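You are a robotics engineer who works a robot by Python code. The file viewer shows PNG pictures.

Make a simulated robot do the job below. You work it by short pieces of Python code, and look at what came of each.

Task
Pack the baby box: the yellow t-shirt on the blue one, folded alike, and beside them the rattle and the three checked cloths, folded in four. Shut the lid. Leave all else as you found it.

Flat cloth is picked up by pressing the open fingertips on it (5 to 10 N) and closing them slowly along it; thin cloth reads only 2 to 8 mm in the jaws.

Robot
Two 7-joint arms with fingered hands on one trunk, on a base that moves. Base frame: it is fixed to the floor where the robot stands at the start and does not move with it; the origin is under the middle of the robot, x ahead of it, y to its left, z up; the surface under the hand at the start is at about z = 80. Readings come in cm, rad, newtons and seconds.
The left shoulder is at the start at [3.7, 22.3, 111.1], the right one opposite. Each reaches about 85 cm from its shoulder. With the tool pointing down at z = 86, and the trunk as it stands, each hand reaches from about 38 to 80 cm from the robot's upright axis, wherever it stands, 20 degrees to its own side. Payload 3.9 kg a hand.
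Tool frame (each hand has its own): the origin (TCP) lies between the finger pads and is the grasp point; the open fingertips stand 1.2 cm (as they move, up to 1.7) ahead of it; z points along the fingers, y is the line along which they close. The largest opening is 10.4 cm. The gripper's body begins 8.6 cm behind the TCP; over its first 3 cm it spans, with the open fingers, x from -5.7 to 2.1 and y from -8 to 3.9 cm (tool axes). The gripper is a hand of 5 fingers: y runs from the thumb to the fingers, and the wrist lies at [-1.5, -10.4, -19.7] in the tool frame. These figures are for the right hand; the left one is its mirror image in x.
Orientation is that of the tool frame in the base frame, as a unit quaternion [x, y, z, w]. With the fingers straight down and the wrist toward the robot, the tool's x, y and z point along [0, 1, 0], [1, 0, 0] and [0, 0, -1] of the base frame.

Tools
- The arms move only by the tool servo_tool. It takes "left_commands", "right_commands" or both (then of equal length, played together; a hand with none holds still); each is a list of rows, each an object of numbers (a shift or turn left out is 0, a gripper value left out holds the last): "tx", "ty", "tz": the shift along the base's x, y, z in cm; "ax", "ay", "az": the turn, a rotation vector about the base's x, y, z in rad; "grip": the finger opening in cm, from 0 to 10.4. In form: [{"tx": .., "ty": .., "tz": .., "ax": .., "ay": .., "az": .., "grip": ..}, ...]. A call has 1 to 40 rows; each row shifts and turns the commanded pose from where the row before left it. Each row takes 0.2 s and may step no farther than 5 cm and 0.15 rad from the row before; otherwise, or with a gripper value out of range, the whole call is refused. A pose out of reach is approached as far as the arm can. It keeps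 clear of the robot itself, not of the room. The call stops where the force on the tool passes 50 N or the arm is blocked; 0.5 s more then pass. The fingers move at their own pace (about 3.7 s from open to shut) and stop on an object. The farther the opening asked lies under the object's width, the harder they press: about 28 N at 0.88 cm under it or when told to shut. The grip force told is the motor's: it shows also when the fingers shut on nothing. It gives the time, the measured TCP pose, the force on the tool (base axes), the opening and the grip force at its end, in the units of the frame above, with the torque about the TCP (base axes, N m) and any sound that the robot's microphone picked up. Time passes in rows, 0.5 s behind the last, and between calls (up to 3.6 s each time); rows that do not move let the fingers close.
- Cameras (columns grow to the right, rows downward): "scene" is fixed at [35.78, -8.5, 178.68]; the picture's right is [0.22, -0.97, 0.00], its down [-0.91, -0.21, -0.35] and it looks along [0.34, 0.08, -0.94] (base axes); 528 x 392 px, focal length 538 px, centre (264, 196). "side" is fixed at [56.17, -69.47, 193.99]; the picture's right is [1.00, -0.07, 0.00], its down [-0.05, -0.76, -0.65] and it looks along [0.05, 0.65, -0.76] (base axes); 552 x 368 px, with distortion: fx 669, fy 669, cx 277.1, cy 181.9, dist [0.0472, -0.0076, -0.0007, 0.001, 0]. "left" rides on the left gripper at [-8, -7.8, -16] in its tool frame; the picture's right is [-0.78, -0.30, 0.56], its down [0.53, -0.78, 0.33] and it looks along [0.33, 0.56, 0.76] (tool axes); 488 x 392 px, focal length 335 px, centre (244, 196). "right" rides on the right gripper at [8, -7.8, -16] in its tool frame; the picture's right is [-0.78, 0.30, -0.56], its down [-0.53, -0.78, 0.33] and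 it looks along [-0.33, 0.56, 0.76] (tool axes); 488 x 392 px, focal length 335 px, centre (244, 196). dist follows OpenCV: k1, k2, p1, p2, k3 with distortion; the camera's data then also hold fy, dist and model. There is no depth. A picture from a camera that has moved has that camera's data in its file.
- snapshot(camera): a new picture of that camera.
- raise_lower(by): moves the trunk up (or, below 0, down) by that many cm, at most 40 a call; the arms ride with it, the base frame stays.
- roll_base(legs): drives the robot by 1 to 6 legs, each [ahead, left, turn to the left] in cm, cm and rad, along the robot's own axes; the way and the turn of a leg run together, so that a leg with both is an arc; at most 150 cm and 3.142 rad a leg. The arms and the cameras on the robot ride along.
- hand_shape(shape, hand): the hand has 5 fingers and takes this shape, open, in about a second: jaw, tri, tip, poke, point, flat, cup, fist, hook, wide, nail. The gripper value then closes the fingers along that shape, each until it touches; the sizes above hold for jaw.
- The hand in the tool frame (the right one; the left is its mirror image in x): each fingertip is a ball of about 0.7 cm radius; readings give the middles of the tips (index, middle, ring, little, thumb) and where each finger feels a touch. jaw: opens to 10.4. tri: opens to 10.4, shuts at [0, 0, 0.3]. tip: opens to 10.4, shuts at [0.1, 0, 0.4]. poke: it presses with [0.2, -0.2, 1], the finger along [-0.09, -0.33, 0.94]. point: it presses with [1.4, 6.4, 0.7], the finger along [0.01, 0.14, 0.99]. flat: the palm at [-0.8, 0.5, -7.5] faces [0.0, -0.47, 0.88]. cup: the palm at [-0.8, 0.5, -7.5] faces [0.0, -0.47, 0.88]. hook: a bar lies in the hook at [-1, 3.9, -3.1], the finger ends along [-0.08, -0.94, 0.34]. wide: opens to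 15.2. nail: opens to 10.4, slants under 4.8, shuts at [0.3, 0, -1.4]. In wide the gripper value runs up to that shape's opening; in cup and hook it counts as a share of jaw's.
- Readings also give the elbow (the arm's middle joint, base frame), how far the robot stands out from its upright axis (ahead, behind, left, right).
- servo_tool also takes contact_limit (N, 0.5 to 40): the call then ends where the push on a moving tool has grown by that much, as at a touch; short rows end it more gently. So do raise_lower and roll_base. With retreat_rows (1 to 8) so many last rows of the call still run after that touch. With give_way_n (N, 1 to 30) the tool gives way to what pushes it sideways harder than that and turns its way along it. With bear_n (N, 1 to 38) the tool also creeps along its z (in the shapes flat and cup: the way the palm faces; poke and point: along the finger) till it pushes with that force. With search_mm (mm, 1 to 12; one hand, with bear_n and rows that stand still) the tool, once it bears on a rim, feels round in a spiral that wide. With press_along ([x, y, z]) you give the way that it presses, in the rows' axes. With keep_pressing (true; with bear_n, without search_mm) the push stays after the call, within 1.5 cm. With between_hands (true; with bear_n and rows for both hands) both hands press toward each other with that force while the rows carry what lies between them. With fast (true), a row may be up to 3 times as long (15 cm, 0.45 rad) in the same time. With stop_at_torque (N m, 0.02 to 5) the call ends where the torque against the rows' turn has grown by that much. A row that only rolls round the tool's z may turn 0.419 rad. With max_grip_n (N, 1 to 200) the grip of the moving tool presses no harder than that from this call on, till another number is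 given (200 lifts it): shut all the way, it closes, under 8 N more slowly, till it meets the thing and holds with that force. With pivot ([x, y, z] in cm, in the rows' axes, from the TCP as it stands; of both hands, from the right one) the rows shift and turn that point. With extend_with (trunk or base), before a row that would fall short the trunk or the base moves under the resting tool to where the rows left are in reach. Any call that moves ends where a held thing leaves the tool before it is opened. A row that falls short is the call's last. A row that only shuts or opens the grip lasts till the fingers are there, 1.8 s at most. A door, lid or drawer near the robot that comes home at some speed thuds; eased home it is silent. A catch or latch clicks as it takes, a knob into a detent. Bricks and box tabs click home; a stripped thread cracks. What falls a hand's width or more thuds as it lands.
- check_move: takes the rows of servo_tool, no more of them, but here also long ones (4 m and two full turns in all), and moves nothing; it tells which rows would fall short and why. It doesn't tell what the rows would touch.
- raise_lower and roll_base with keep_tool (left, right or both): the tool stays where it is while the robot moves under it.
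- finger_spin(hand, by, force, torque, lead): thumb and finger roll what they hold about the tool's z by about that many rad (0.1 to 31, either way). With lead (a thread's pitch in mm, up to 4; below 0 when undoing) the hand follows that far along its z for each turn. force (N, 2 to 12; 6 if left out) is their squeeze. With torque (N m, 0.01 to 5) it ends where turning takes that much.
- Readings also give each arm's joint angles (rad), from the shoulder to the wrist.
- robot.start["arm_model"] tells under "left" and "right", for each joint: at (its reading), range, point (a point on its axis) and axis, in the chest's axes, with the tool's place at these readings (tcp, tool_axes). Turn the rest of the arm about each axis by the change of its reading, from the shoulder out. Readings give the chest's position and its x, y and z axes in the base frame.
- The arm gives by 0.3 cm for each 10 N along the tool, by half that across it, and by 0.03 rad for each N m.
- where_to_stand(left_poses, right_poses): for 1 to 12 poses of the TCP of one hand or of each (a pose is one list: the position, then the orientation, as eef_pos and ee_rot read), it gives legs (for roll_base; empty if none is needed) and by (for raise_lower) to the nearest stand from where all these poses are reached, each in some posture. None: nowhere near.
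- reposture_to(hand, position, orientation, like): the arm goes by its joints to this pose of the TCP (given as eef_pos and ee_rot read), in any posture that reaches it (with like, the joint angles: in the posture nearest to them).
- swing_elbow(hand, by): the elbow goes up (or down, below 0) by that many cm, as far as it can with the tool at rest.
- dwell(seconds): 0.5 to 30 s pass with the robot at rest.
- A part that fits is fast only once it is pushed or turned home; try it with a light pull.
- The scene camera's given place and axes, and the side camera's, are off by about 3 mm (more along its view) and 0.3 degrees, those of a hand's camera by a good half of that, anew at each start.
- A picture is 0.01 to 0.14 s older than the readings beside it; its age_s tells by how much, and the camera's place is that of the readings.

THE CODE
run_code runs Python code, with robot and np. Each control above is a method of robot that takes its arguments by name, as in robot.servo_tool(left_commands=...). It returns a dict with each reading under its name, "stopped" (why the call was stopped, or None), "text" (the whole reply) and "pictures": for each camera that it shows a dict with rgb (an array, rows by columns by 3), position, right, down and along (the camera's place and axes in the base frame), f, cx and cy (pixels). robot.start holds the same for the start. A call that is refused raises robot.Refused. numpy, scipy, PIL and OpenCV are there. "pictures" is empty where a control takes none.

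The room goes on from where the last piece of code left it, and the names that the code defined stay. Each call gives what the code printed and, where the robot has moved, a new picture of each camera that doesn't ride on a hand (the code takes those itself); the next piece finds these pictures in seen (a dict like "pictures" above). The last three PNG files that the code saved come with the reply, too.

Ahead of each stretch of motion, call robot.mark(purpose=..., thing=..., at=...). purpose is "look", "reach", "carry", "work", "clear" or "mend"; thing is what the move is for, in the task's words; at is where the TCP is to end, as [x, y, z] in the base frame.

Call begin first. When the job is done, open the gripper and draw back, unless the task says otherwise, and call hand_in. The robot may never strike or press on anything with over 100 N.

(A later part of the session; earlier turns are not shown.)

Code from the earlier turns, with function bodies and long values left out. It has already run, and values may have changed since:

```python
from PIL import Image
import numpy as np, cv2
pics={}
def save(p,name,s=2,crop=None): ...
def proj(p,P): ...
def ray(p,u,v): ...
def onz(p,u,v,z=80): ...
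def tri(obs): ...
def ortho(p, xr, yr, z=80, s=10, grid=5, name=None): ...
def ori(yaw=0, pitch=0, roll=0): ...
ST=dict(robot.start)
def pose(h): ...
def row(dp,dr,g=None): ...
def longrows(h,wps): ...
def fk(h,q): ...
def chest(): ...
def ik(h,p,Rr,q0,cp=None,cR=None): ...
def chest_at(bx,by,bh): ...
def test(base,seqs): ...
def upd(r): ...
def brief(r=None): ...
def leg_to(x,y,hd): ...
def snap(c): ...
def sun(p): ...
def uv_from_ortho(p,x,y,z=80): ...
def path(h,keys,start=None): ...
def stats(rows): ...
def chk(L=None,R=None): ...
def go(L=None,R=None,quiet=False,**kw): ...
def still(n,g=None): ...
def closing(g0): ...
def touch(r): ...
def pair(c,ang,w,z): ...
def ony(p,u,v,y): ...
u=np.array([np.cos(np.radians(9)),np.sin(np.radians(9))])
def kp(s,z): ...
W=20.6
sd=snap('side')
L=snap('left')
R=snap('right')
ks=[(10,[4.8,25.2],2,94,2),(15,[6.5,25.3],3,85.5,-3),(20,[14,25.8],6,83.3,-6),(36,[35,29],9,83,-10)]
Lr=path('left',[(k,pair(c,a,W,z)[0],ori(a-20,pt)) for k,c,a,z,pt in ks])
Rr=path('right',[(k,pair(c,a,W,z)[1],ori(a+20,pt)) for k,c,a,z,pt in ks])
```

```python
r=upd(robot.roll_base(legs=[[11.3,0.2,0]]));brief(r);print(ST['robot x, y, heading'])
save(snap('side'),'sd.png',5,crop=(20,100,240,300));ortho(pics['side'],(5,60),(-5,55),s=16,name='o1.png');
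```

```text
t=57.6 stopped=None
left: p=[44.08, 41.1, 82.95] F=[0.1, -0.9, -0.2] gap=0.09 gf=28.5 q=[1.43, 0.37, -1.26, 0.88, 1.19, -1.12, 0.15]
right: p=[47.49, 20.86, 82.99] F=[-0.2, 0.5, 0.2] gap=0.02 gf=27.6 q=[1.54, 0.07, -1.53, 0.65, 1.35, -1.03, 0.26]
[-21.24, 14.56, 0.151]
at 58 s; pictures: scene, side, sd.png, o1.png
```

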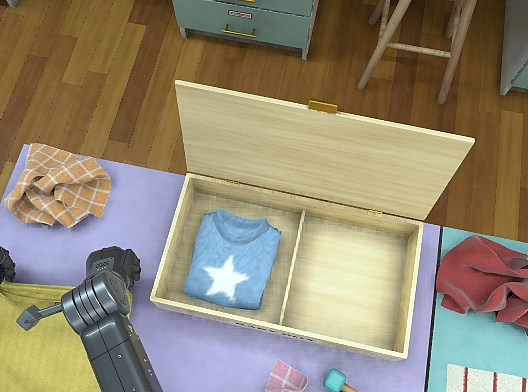

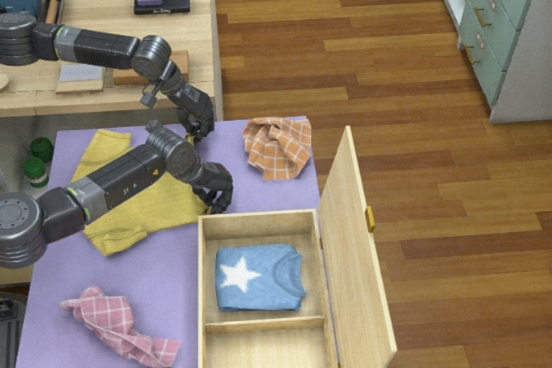

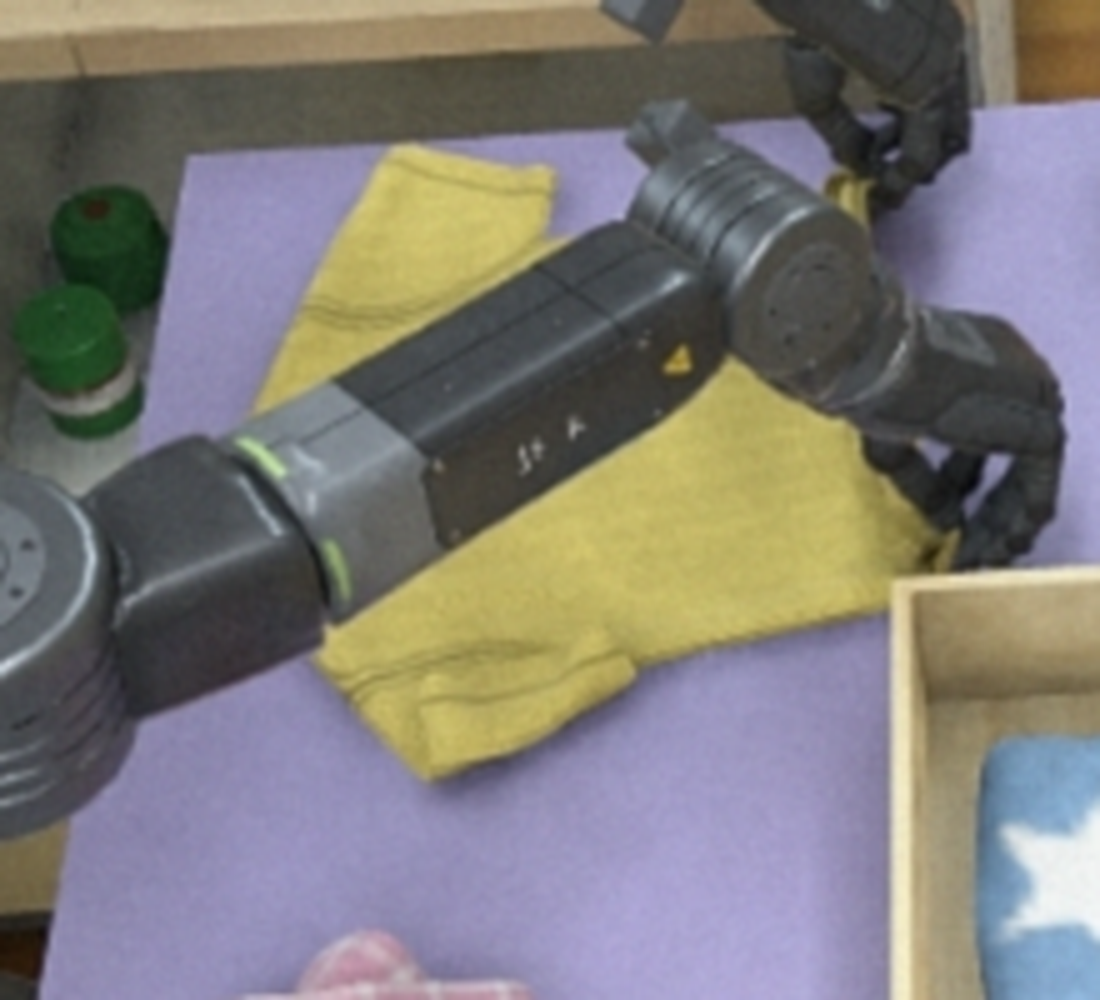

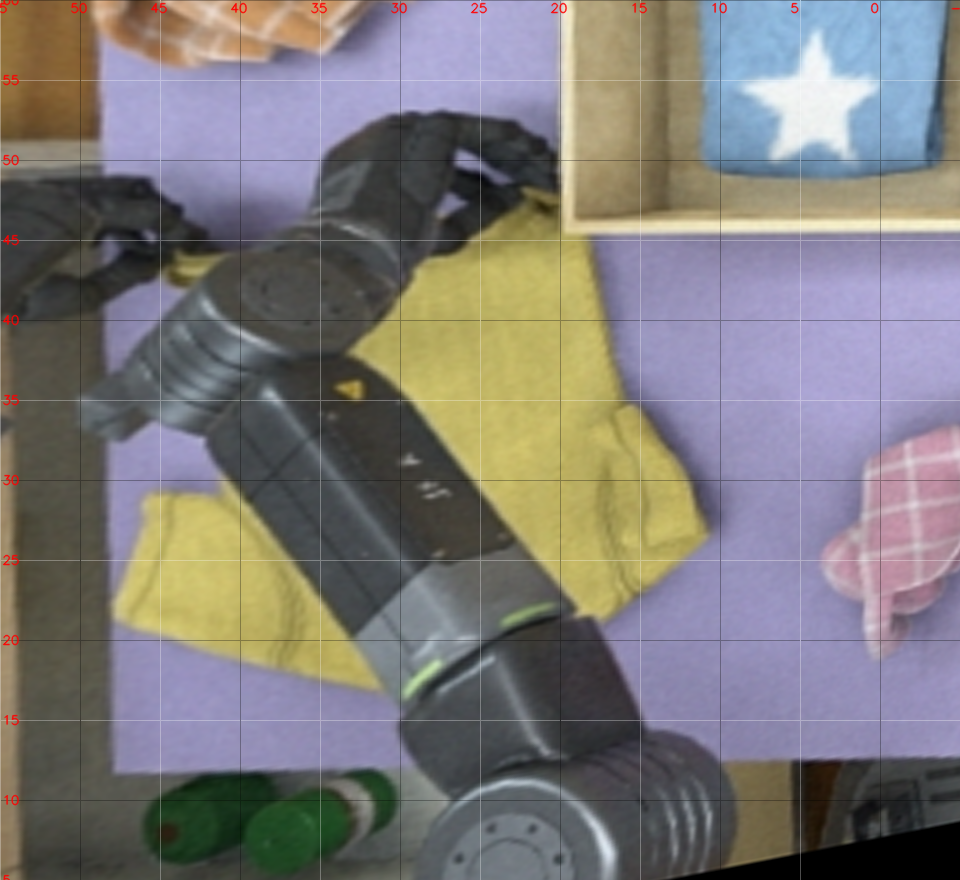

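```python
pl,Rl=pose('left');pr,Rr_=pose('right')
u3=np.r_[u,0]
Lr=path('left',[(2,pl+u3*0.2,None,3.5),(7,pl+u3*2+[0,0,.5],None,3.5),(11,pl+u3*3.5+[0,0,4],ori(-11,-3),3.5),(22,[39,46,96],ori(-35),3.5)])
Rr=path('right',[(2,pr+u3*0.2,None,3.5),(7,pr+u3*2+[0,0,.5],None,3.5),(11,pr+u3*3.5+[0,0,4],ori(29,-3),3.5),(15,[45,21,96],ori(35),3.5),(22,[23,22,100],ori(50),3.5)])
if chk(Lr,Rr):
    robot.mark(purpose='clear',thing='yellow t-shirt',at=[39,46,96])
    r=go(Lr,Rr)
    for c in pics: snap(c)
    save(pics['right'],'r.png');save(pics['left'],'l.png')
    Image.fromarray(np.hstack([ortho(pics[c],(8,58),(2,52),s=16,z=80.3) for c in('side','scene')])).save('o1.png')
```

```text
L (22, np.float64(1.84), np.float64(0.038))
R (22, np.float64(4.07), np.float64(0.037))
['every row is in reach']
t=63.8 stopped=None
left: p=[38.99, 46.0, 96.05] F=[-0.2, -0.2, 0.1] gap=3.54 gf=0.0 q=[1.49, 0.67, -1.08, 1.19, 1.48, -1.25, -0.31]
right: p=[22.99, 21.98, 100.0] F=[-0.1, 0.4, 0.1] gap=3.61 gf=0.0 q=[1.81, 0.52, -1.45, 1.98, 1.31, -1.23, 0.81]
at 64 s; pictures: scene, side, r.png, l.png, o1.png
```

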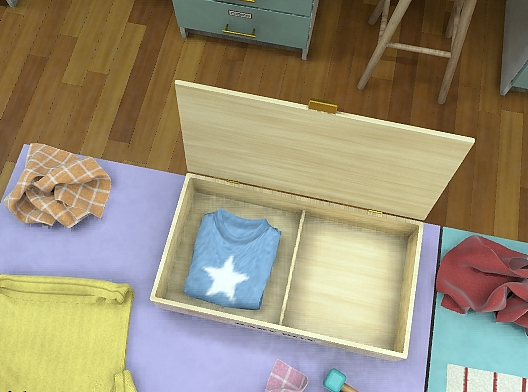

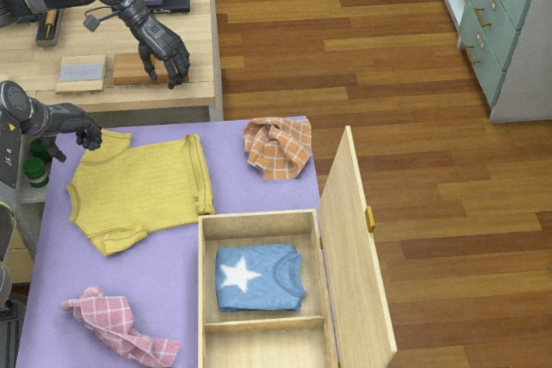

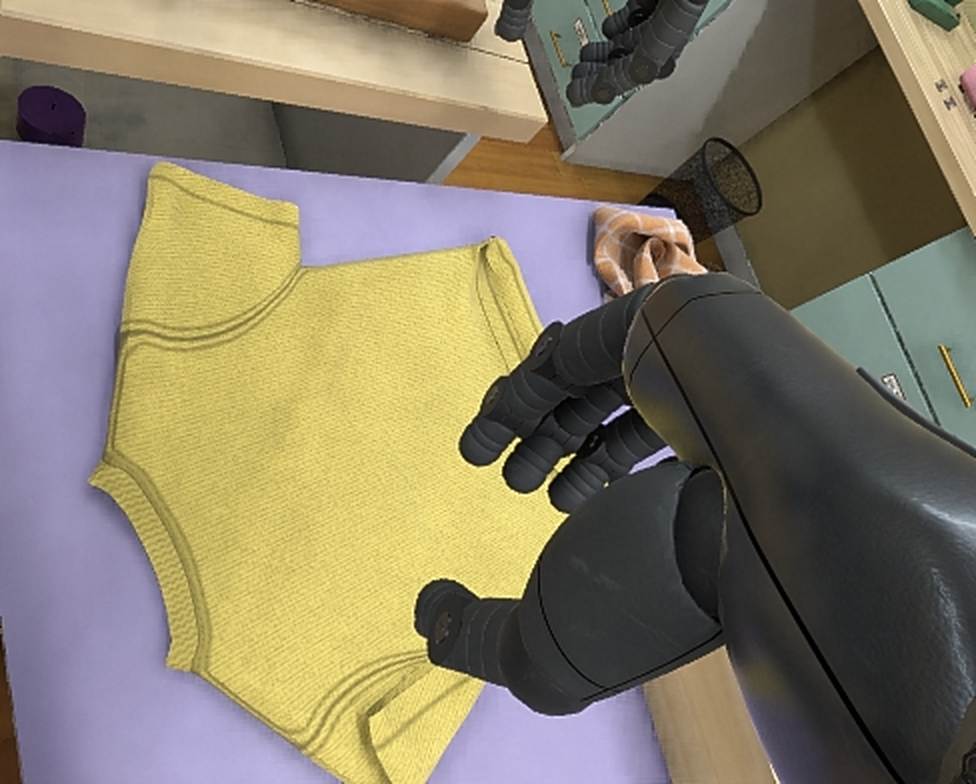

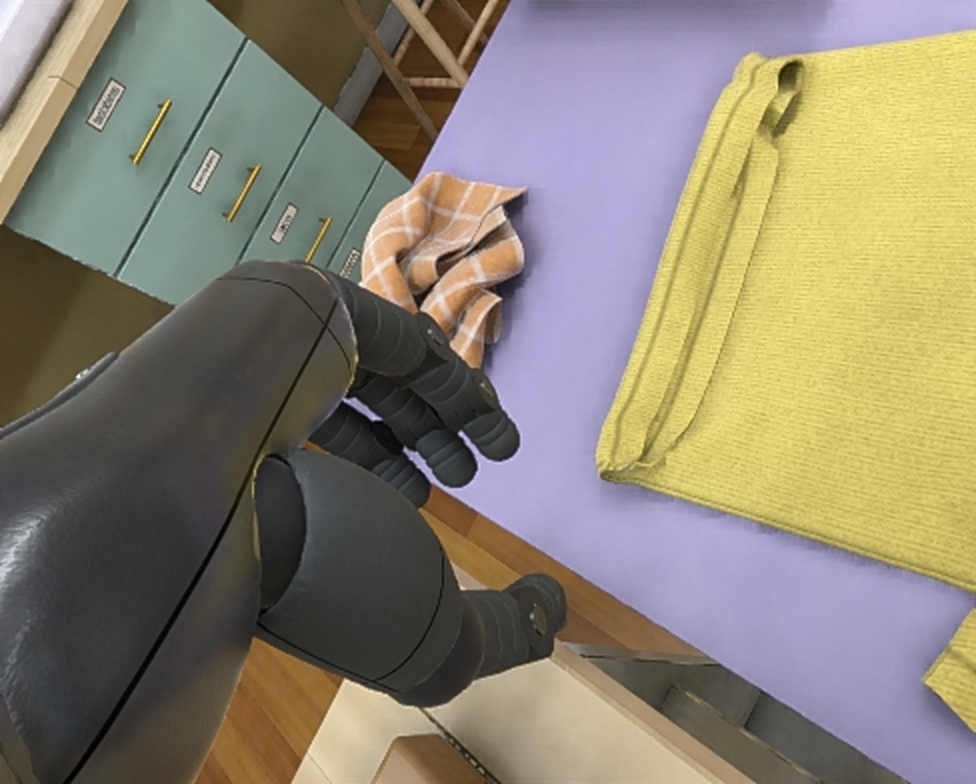

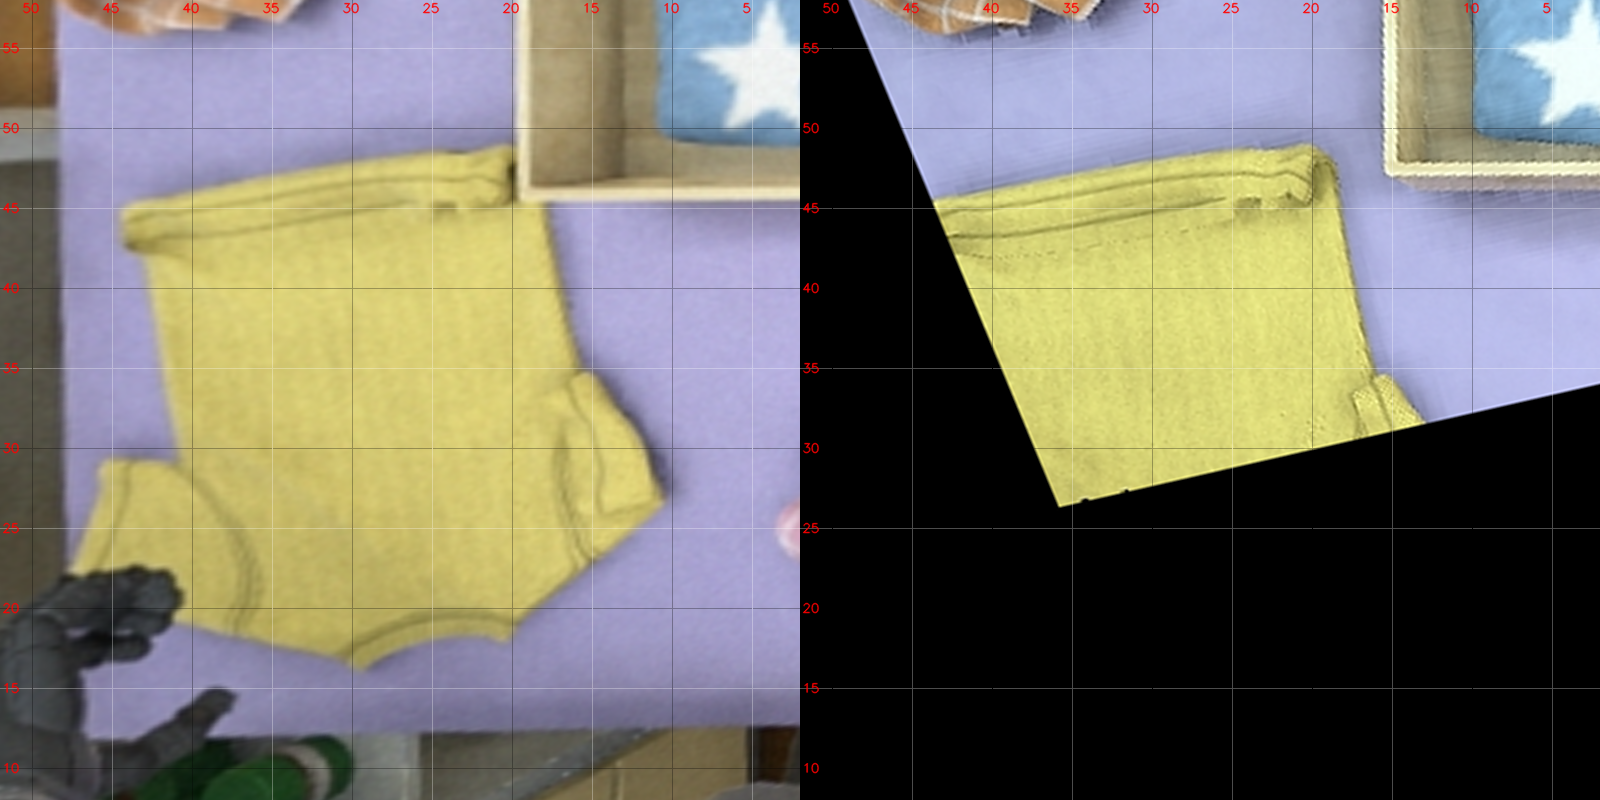

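```python
sd=pics['side'];L=pics['left'];R=pics['right']
save(sd,'sd.png',6,crop=(0,230,90,368))
for z in(0,10,20,30,40): print(z,onz(sd,22,305,z),onz(sd,5,298,z),onz(sd,0,287,z))
ortho(L,(36,54),(14,48),s=36,z=80.5,grid=2,name='o1.png')
ortho(R,(12,52),(6,52),s=22,z=80.3,grid=2,name='o2.png');
```

```text
0 [-19.51310713  49.5012589    0.        ] [-25.53704503  52.5893042    0.        ] [-28.02011508  56.99931872   0.        ]
10 [-15.61171494  43.36840366  10.        ] [-21.32512457  46.29726316  10.        ] [-23.68019472  50.47994562  10.        ]
20 [-11.71032275  37.23554841  20.        ] [-17.11320411  40.00522211  20.        ] [-19.34027436  43.96057253  20.        ]
30 [-7.80893055 31.10269317 30.        ] [-12.90128364  33.71318107  30.        ] [-15.000354    37.44119943  30.        ]
40 [-3.90753836 24.96983792 40.        ] [-8.68936318 27.42114003 40.        ] [-10.66043364  30.92182633  40.        ]
at 64 s; pictures: sd.png, o1.png, o2.png
```

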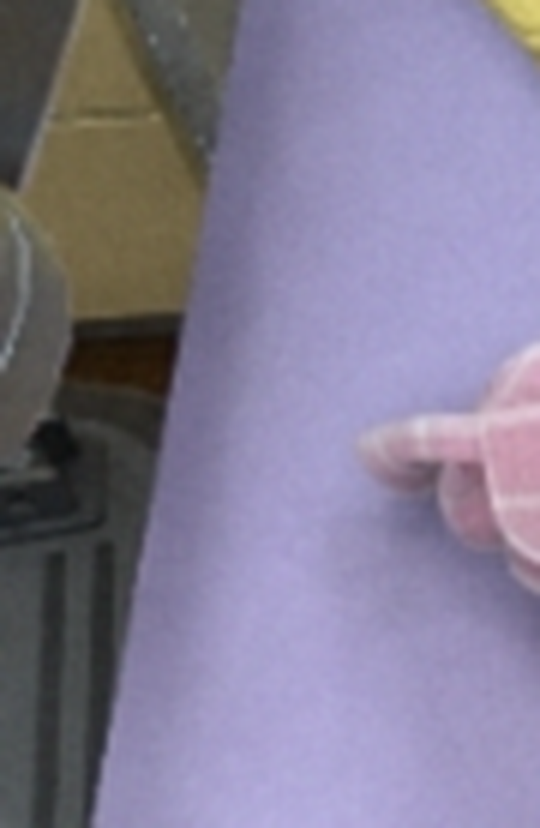

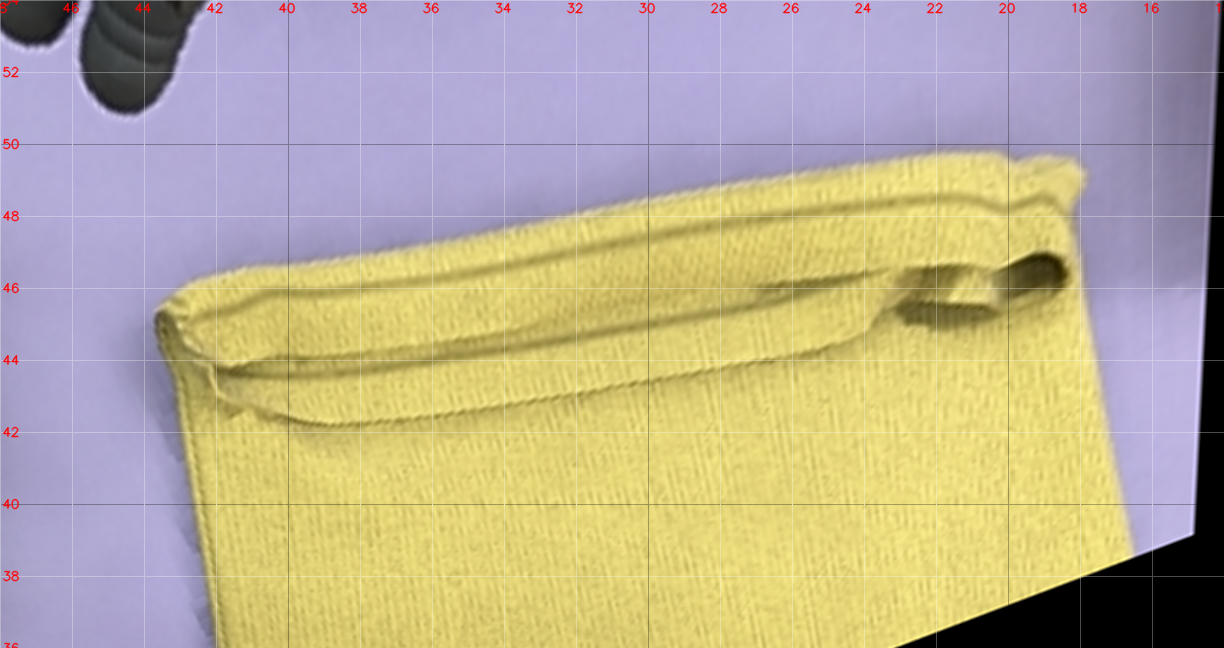

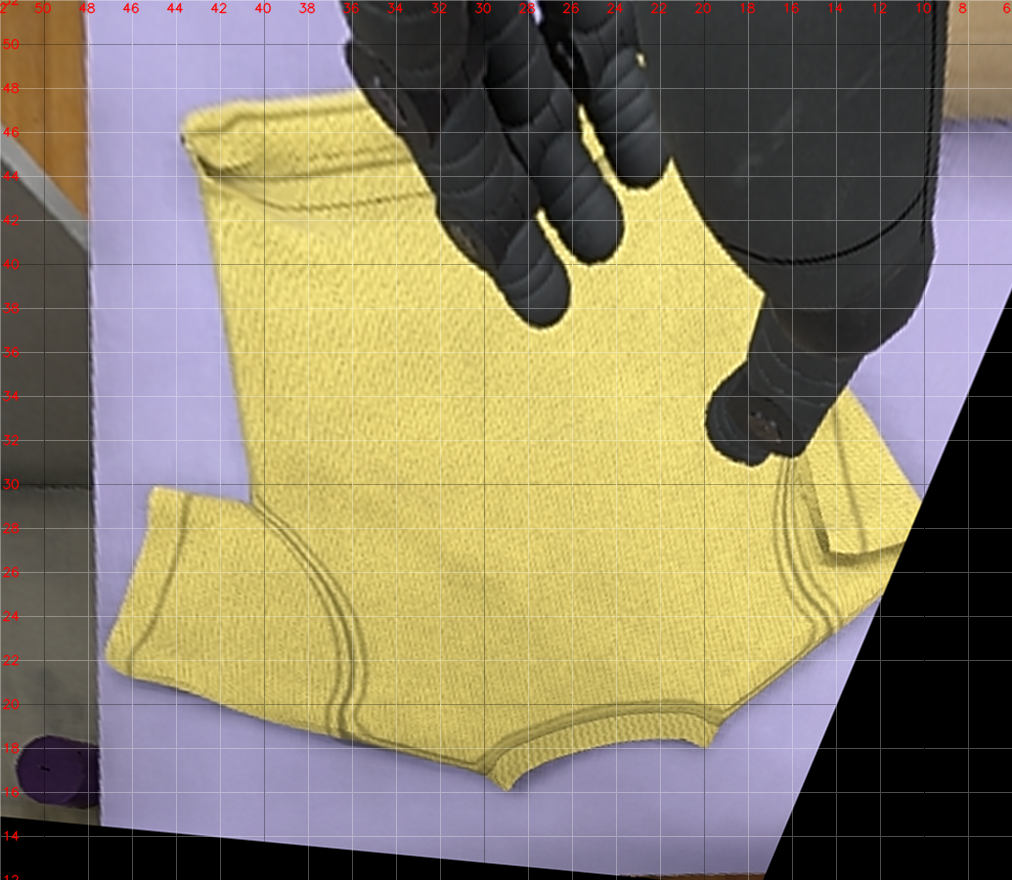

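```python
robot.mark(purpose='mend',thing='yellow t-shirt (smooth the hem)',at=[43.5,30.8,81.4])
r=upd(robot.roll_base(legs=[[8.5,0,0]]));brief(r);print(ST['robot x, y, heading'])
ax=np.array([np.cos(np.radians(11)),np.sin(np.radians(11)),0])
RL=ori(-84,1.6)
gl=np.array([43.35,30.75,83])+ax*(0.75-0.6)
Lr=path('left',[(9,gl+[0.5,2,4],ori(-78,1.6),10.4),(14,gl,RL,10.4)])
Rr=path('right',[(10,[25.5,26,86],ori(50),2.0),(14,[25.5,26.3,82.2],ori(50),2.0)])
ext=Lr+[row(ax*1.0+[0,0,-.15],[0,0,0]) for _ in range(10)]
if chk(ext,Rr+still(10)):
    r=go(Lr,Rr);print(ST['left_fingertips'])
    save(snap('left'),'l.png')
```

```text
t=65.6 stopped=None
left: p=[47.29, 47.25, 96.1] F=[-0.4, -0.1, 0.5] gap=3.54 gf=0.1 q=[1.49, 0.67, -1.08, 1.2, 1.48, -1.26, -0.31]
right: p=[31.28, 23.24, 100.02] F=[-0.3, -0.1, 0.5] gap=3.61 gf=0.0 q=[1.81, 0.52, -1.45, 1.98, 1.31, -1.23, 0.81]
[-12.61, 15.72, 0.153]
L (24, np.float64(2.63), np.float64(0.084))
R (24, np.float64(1.99), np.float64(0.0))
['left hand would fall short: row 21, 22, 23, 24 (row 21: the arm is stretched; short by 0.8 cm and 0.0 rad; the last pose is in reach with the trunk moved by -20.0 cm; with extend_with the robot looks for a place from which the rows are in reach)']
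at 66 s; pictures: scene, side
```

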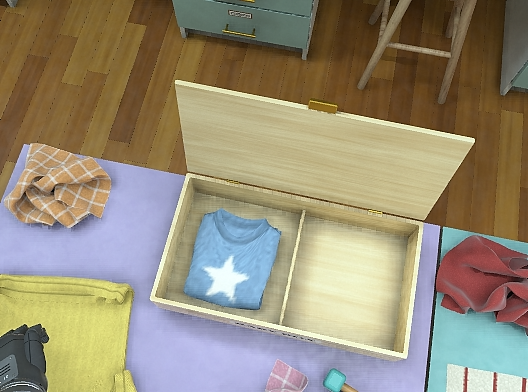

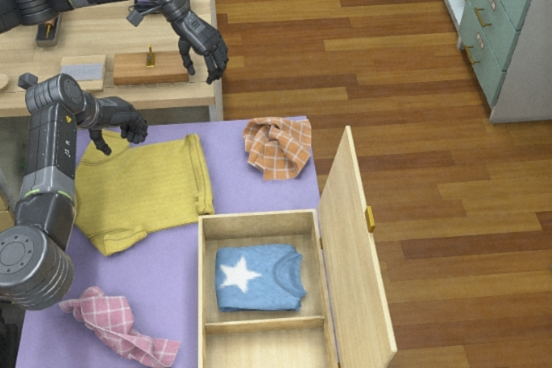

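```python
RL=ori(-77,1.6,15)
tips=np.array([[-0.6,5.75,0.3],[1.15,5.9,0.47],[0.04,-5.9,0.14]])
gl=np.array([43.35,30.75,82.3])+ax*0.95
print(RL.apply(tips)+gl)
Lr=path('left',[(9,gl+[0.5,2,4],ori(-72,1.6,12),10.4),(14,gl,RL,10.4)])
Rr=path('right',[(10,[25,25.5,86],ori(50),2.0),(14,[25,25.8,82.0],ori(50),2.0)])
ext=Lr+[row(ax*1.0+[0,0,-.1],[0,0,0]) for _ in range(10)]
if chk(ext,Rr+still(10)):
    r=go(Lr,Rr);print(ST['left_fingertips'])
    save(snap('left'),'l.png')
```

```text
[[45.04783078 25.20040386 82.01012264]
 [46.77147278 25.43958084 82.30295813]
 [43.07121484 36.70043231 82.0160515 ]]
L (24, np.float64(2.64), np.float64(0.076))
R (24, np.float64(1.99), np.float64(0.0))
['every row is in reach']
t=69.4 stopped=None
left: p=[44.38, 30.94, 82.16] F=[0.1, -0.2, 0.0] gap=9.79 gf=0.1 q=[1.22, 0.5, -1.15, 1.35, 1.49, -1.02, -0.92]
right: p=[25.1, 25.79, 82.0] F=[0.1, 0.1, 0.1] gap=1.83 gf=0.1 q=[1.48, 0.42, -1.71, 2.1, 0.73, -1.14, 1.14]
[[-0.56, 5.75, 0.27], [1.1, 5.9, 0.34], [2.84, 5.93, 0.02], [4.3, 5.75, -1.95], [-0.01, -6.05, 0.14]]
at 70 s; pictures: scene, side, l.png
```

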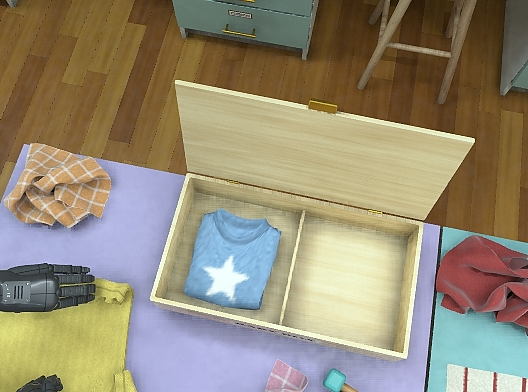

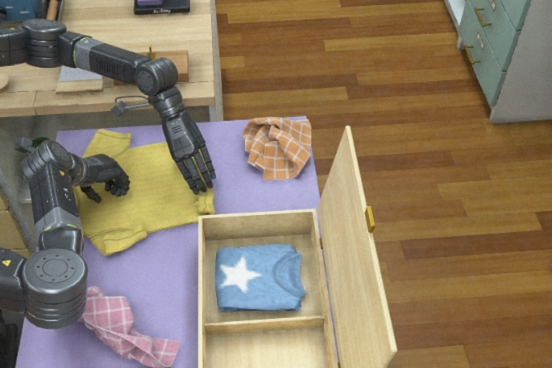

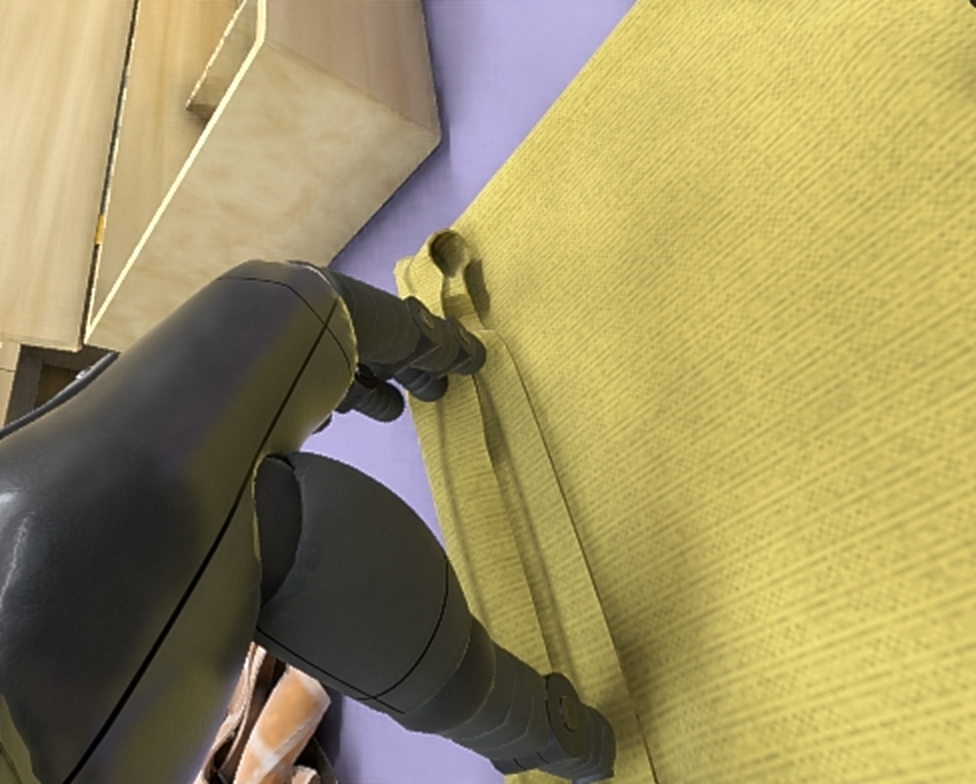

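```python
r=go(R=still(3),bear_n=6,keep_pressing=True)
r=go(L=still(3)+[row(ax*0.4,[0,0,0])]+[row(ax*0.72,[0,0,0]) for _ in range(13)],bear_n=3,press_along=[0,0,-1])
print([l for l in r['text'].split('\n') if 'torque' in l or 'press' in l])
save(snap('left'),'l.png');save(snap('right'),'r.png');ortho(snap('scene'),(30,62),(8,48),s=22,z=80.3,name='o1.png');
```

```text
t=72.7 stopped=None
left: p=[44.37, 30.94, 82.2] F=[0.1, -0.3, 0.1] gap=9.79 gf=0.1 q=[1.22, 0.5, -1.15, 1.35, 1.49, -1.02, -0.92]
right: p=[25.08, 25.82, 81.39] F=[-0.2, 0.6, 3.4] gap=1.85 gf=0.0 q=[1.46, 0.42, -1.72, 2.09, 0.71, -1.14, 1.14]
t=76.7 stopped=None
left: p=[53.95, 32.71, 81.21] F=[-3.0, -0.9, 3.3] gap=9.5 gf=0.1 q=[1.35, 0.17, -1.06, 0.6, 1.6, -1.1, -1.38]
right: p=[25.2, 25.9, 81.28] F=[1.4, 1.2, 5.2] gap=1.8 gf=2.2 q=[1.46, 0.41, -1.72, 2.08, 0.7, -1.14, 1.14]
['left_torque: [0.18, 0.06, 0.16]', 'right_still pressing with: 6', 'right_torque: [-0.02, -0.06, -0.04]']
at 78 s; pictures: scene, side, l.png, r.png, o1.png
```

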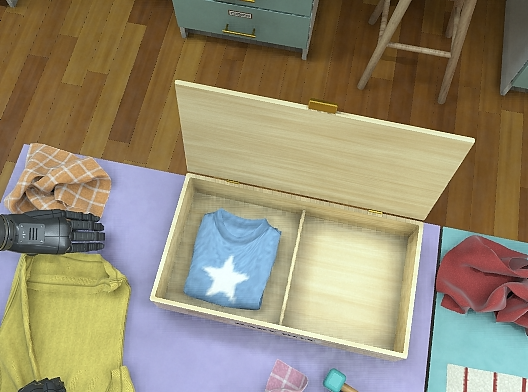

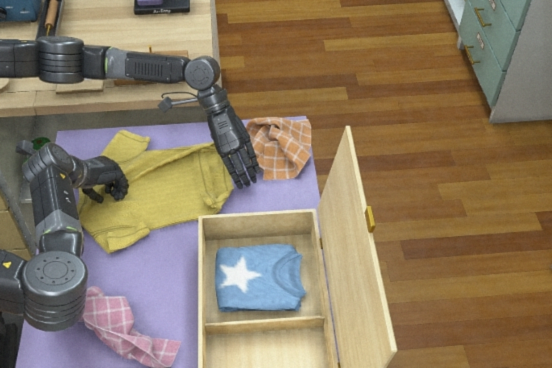

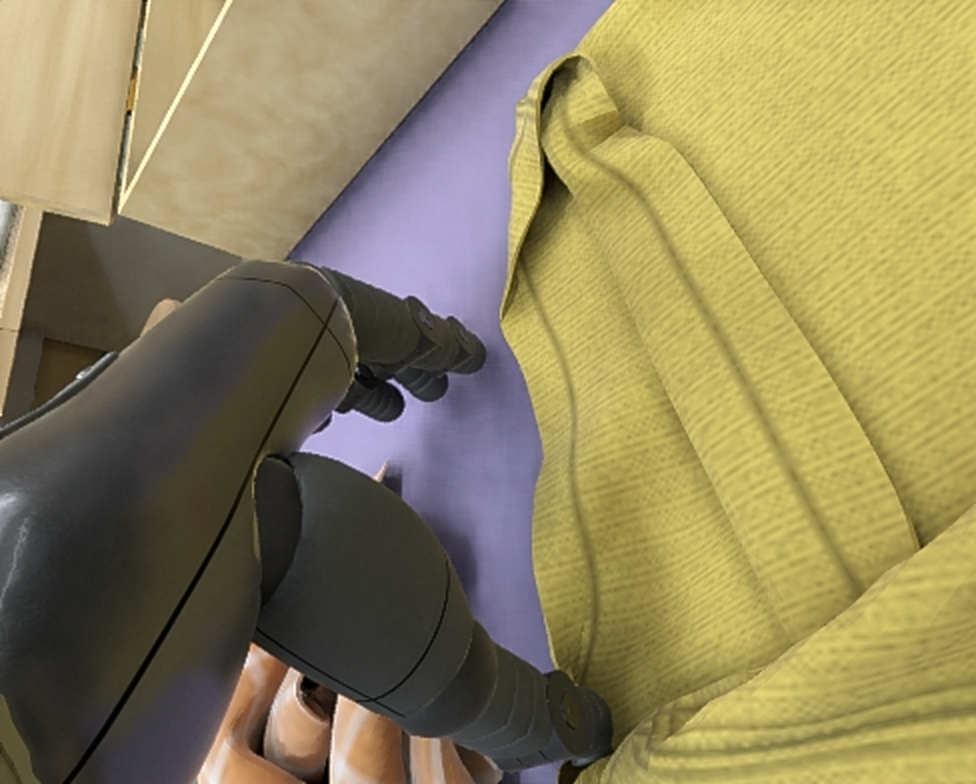

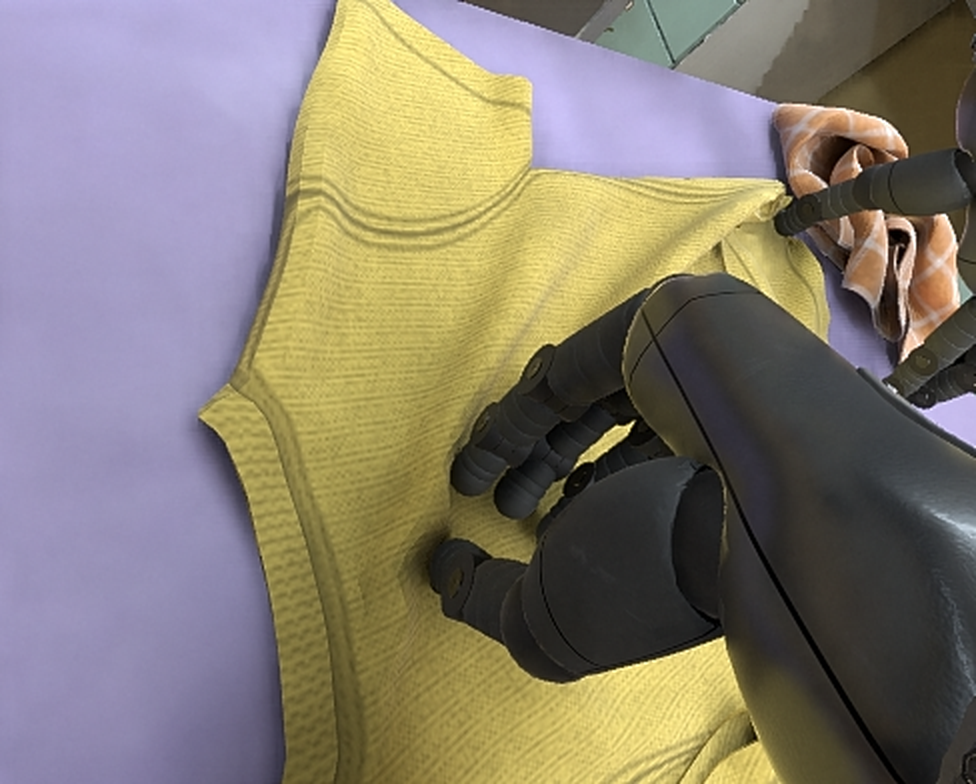

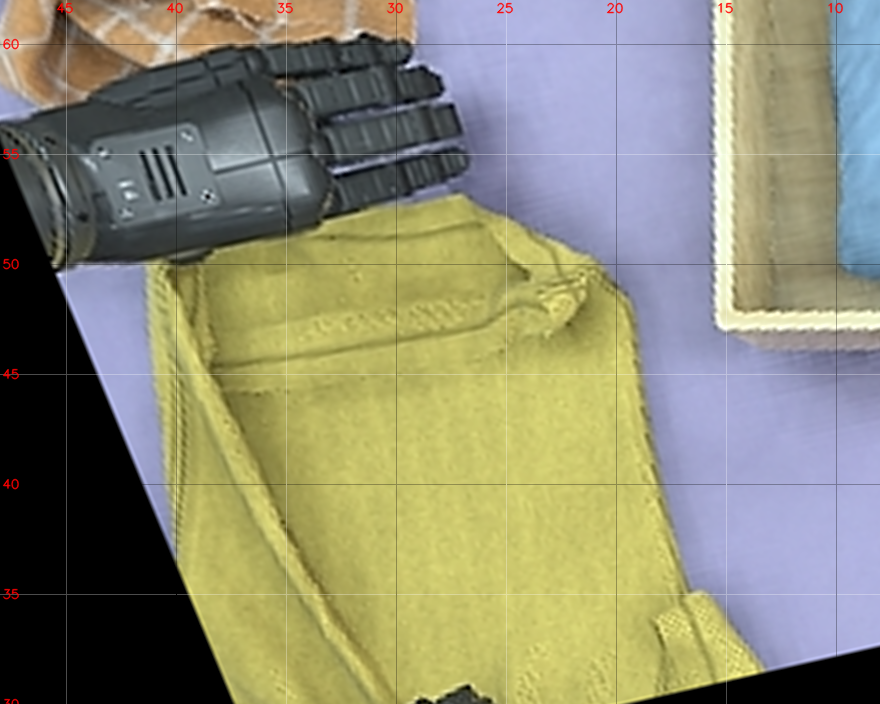

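```python
pl,_=pose('left')
Lr=path('left',[(3,pl+[0.2,0.3,2.5]),(10,[43,42,95],ori(-50,0,5),4.0)])
if chk(Lr):
    r=go(Lr)
    for c in pics: snap(c)
    save(pics['right'],'r.png');save(pics['left'],'l.png')
    Image.fromarray(np.hstack([ortho(pics[c],(8,58),(2,52),s=16,z=80.3) for c in('side','scene')])).save('o1.png')
```

```text
L (10, np.float64(3.93), np.float64(0.072))
['every row is in reach']
t=82.9 stopped=None
left: p=[43.04, 42.15, 94.82] F=[0.1, -0.3, 0.0] gap=3.85 gf=0.1 q=[1.42, 0.72, -1.06, 1.46, 1.49, -1.24, -0.4]
right: p=[25.16, 25.91, 81.33] F=[0.1, 1.0, 6.7] gap=1.47 gf=0.5 q=[1.46, 0.42, -1.72, 2.09, 0.7, -1.13, 1.14]
at 83 s; pictures: scene, side, r.png, l.png, o1.png
```

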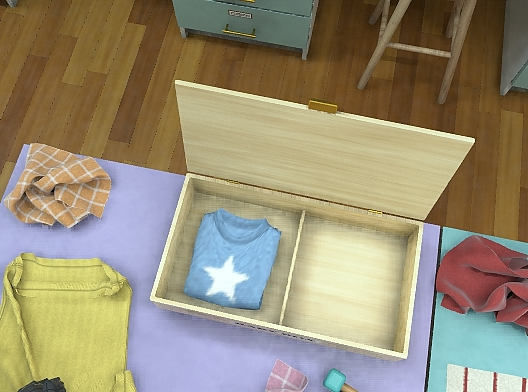

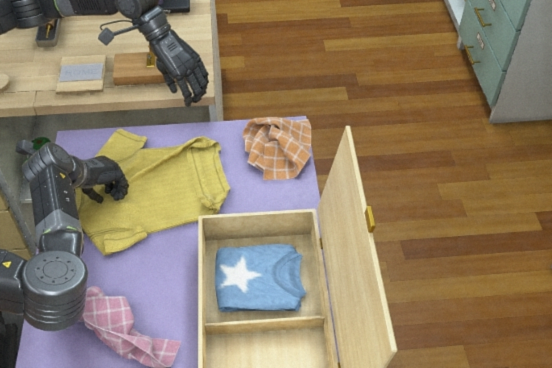

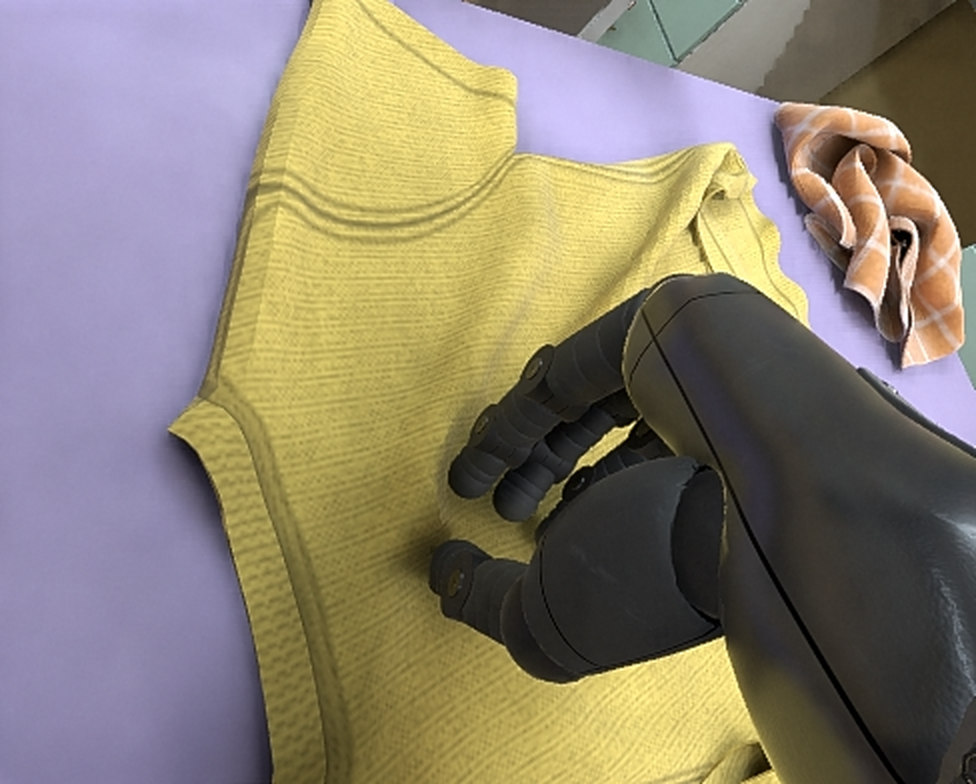

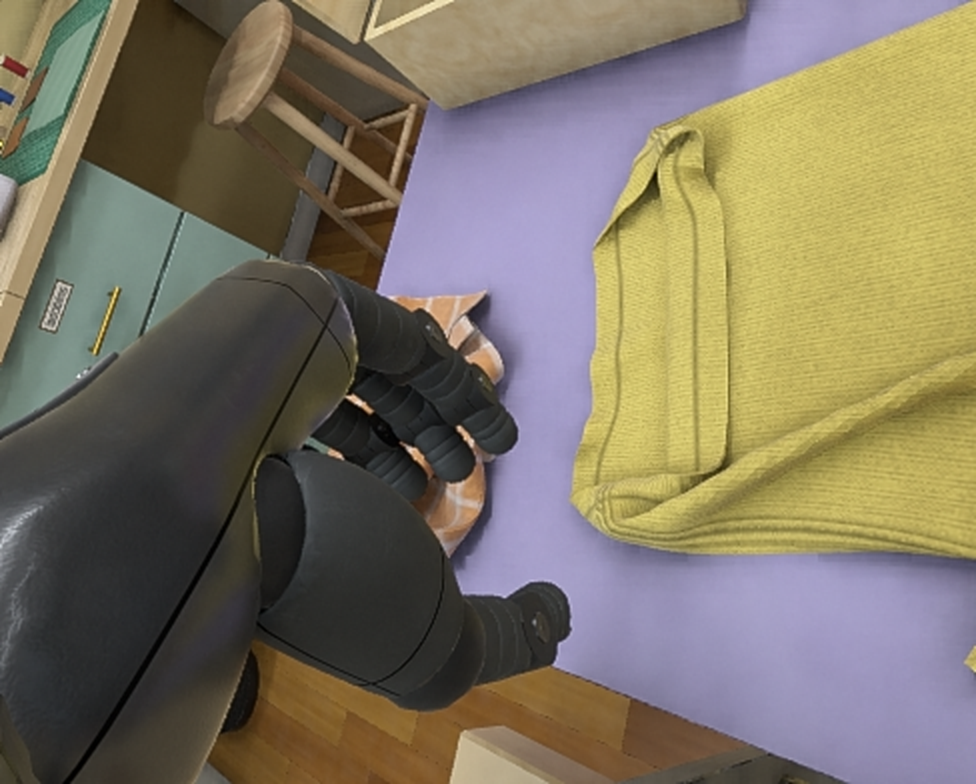

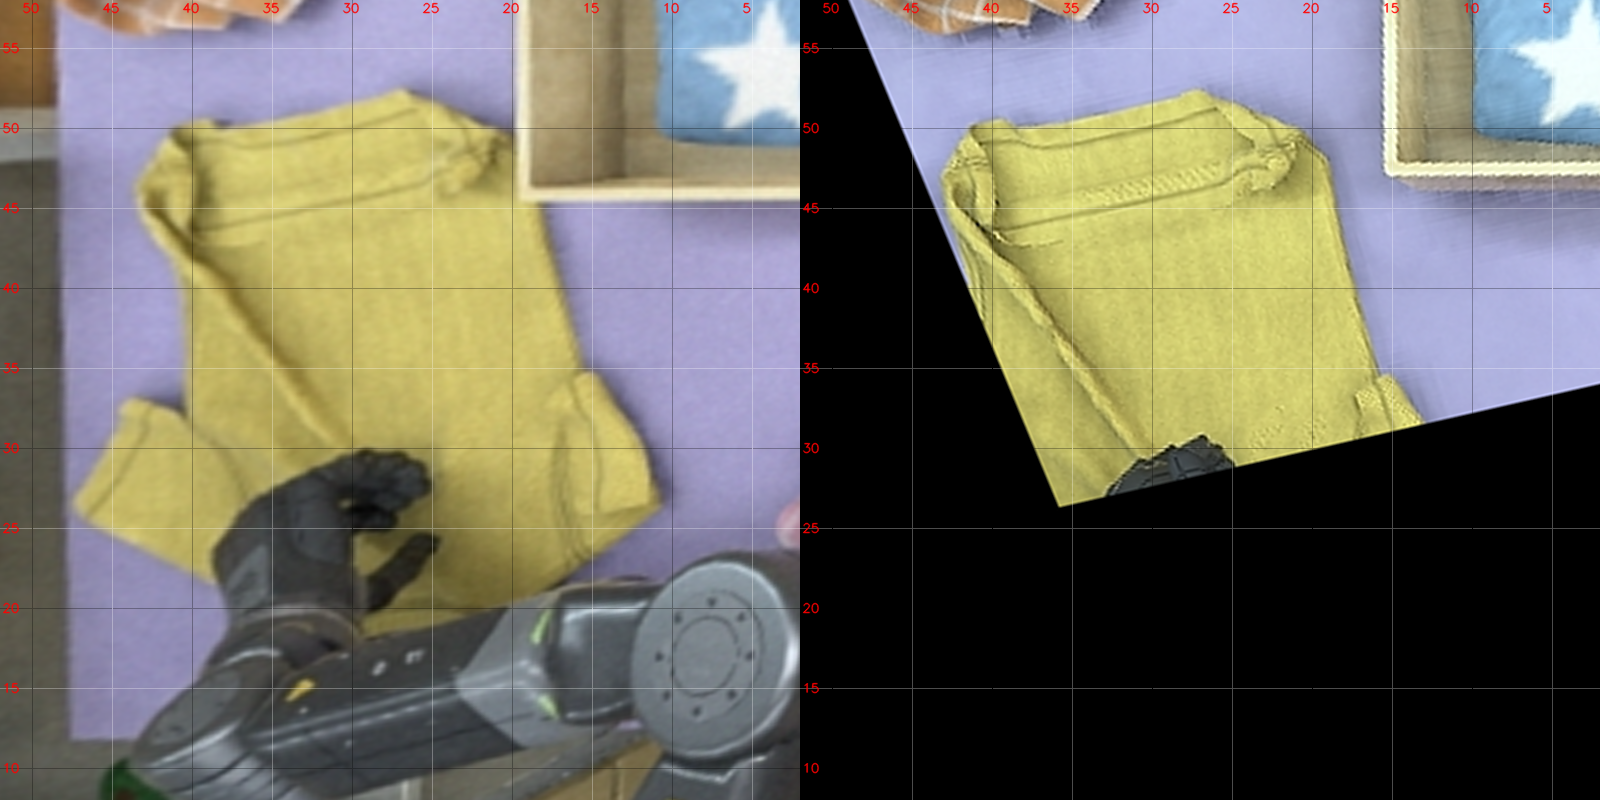

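```python
save(pics['left'],'l.png',9,crop=(275,205,385,290))
save(pics['left'],'l2.png',9,crop=(285,50,385,135))
save(pics['right'],'r.png',9,crop=(315,55,415,140))
```

```text
at 83 s; pictures: l.png, l2.png, r.png
```

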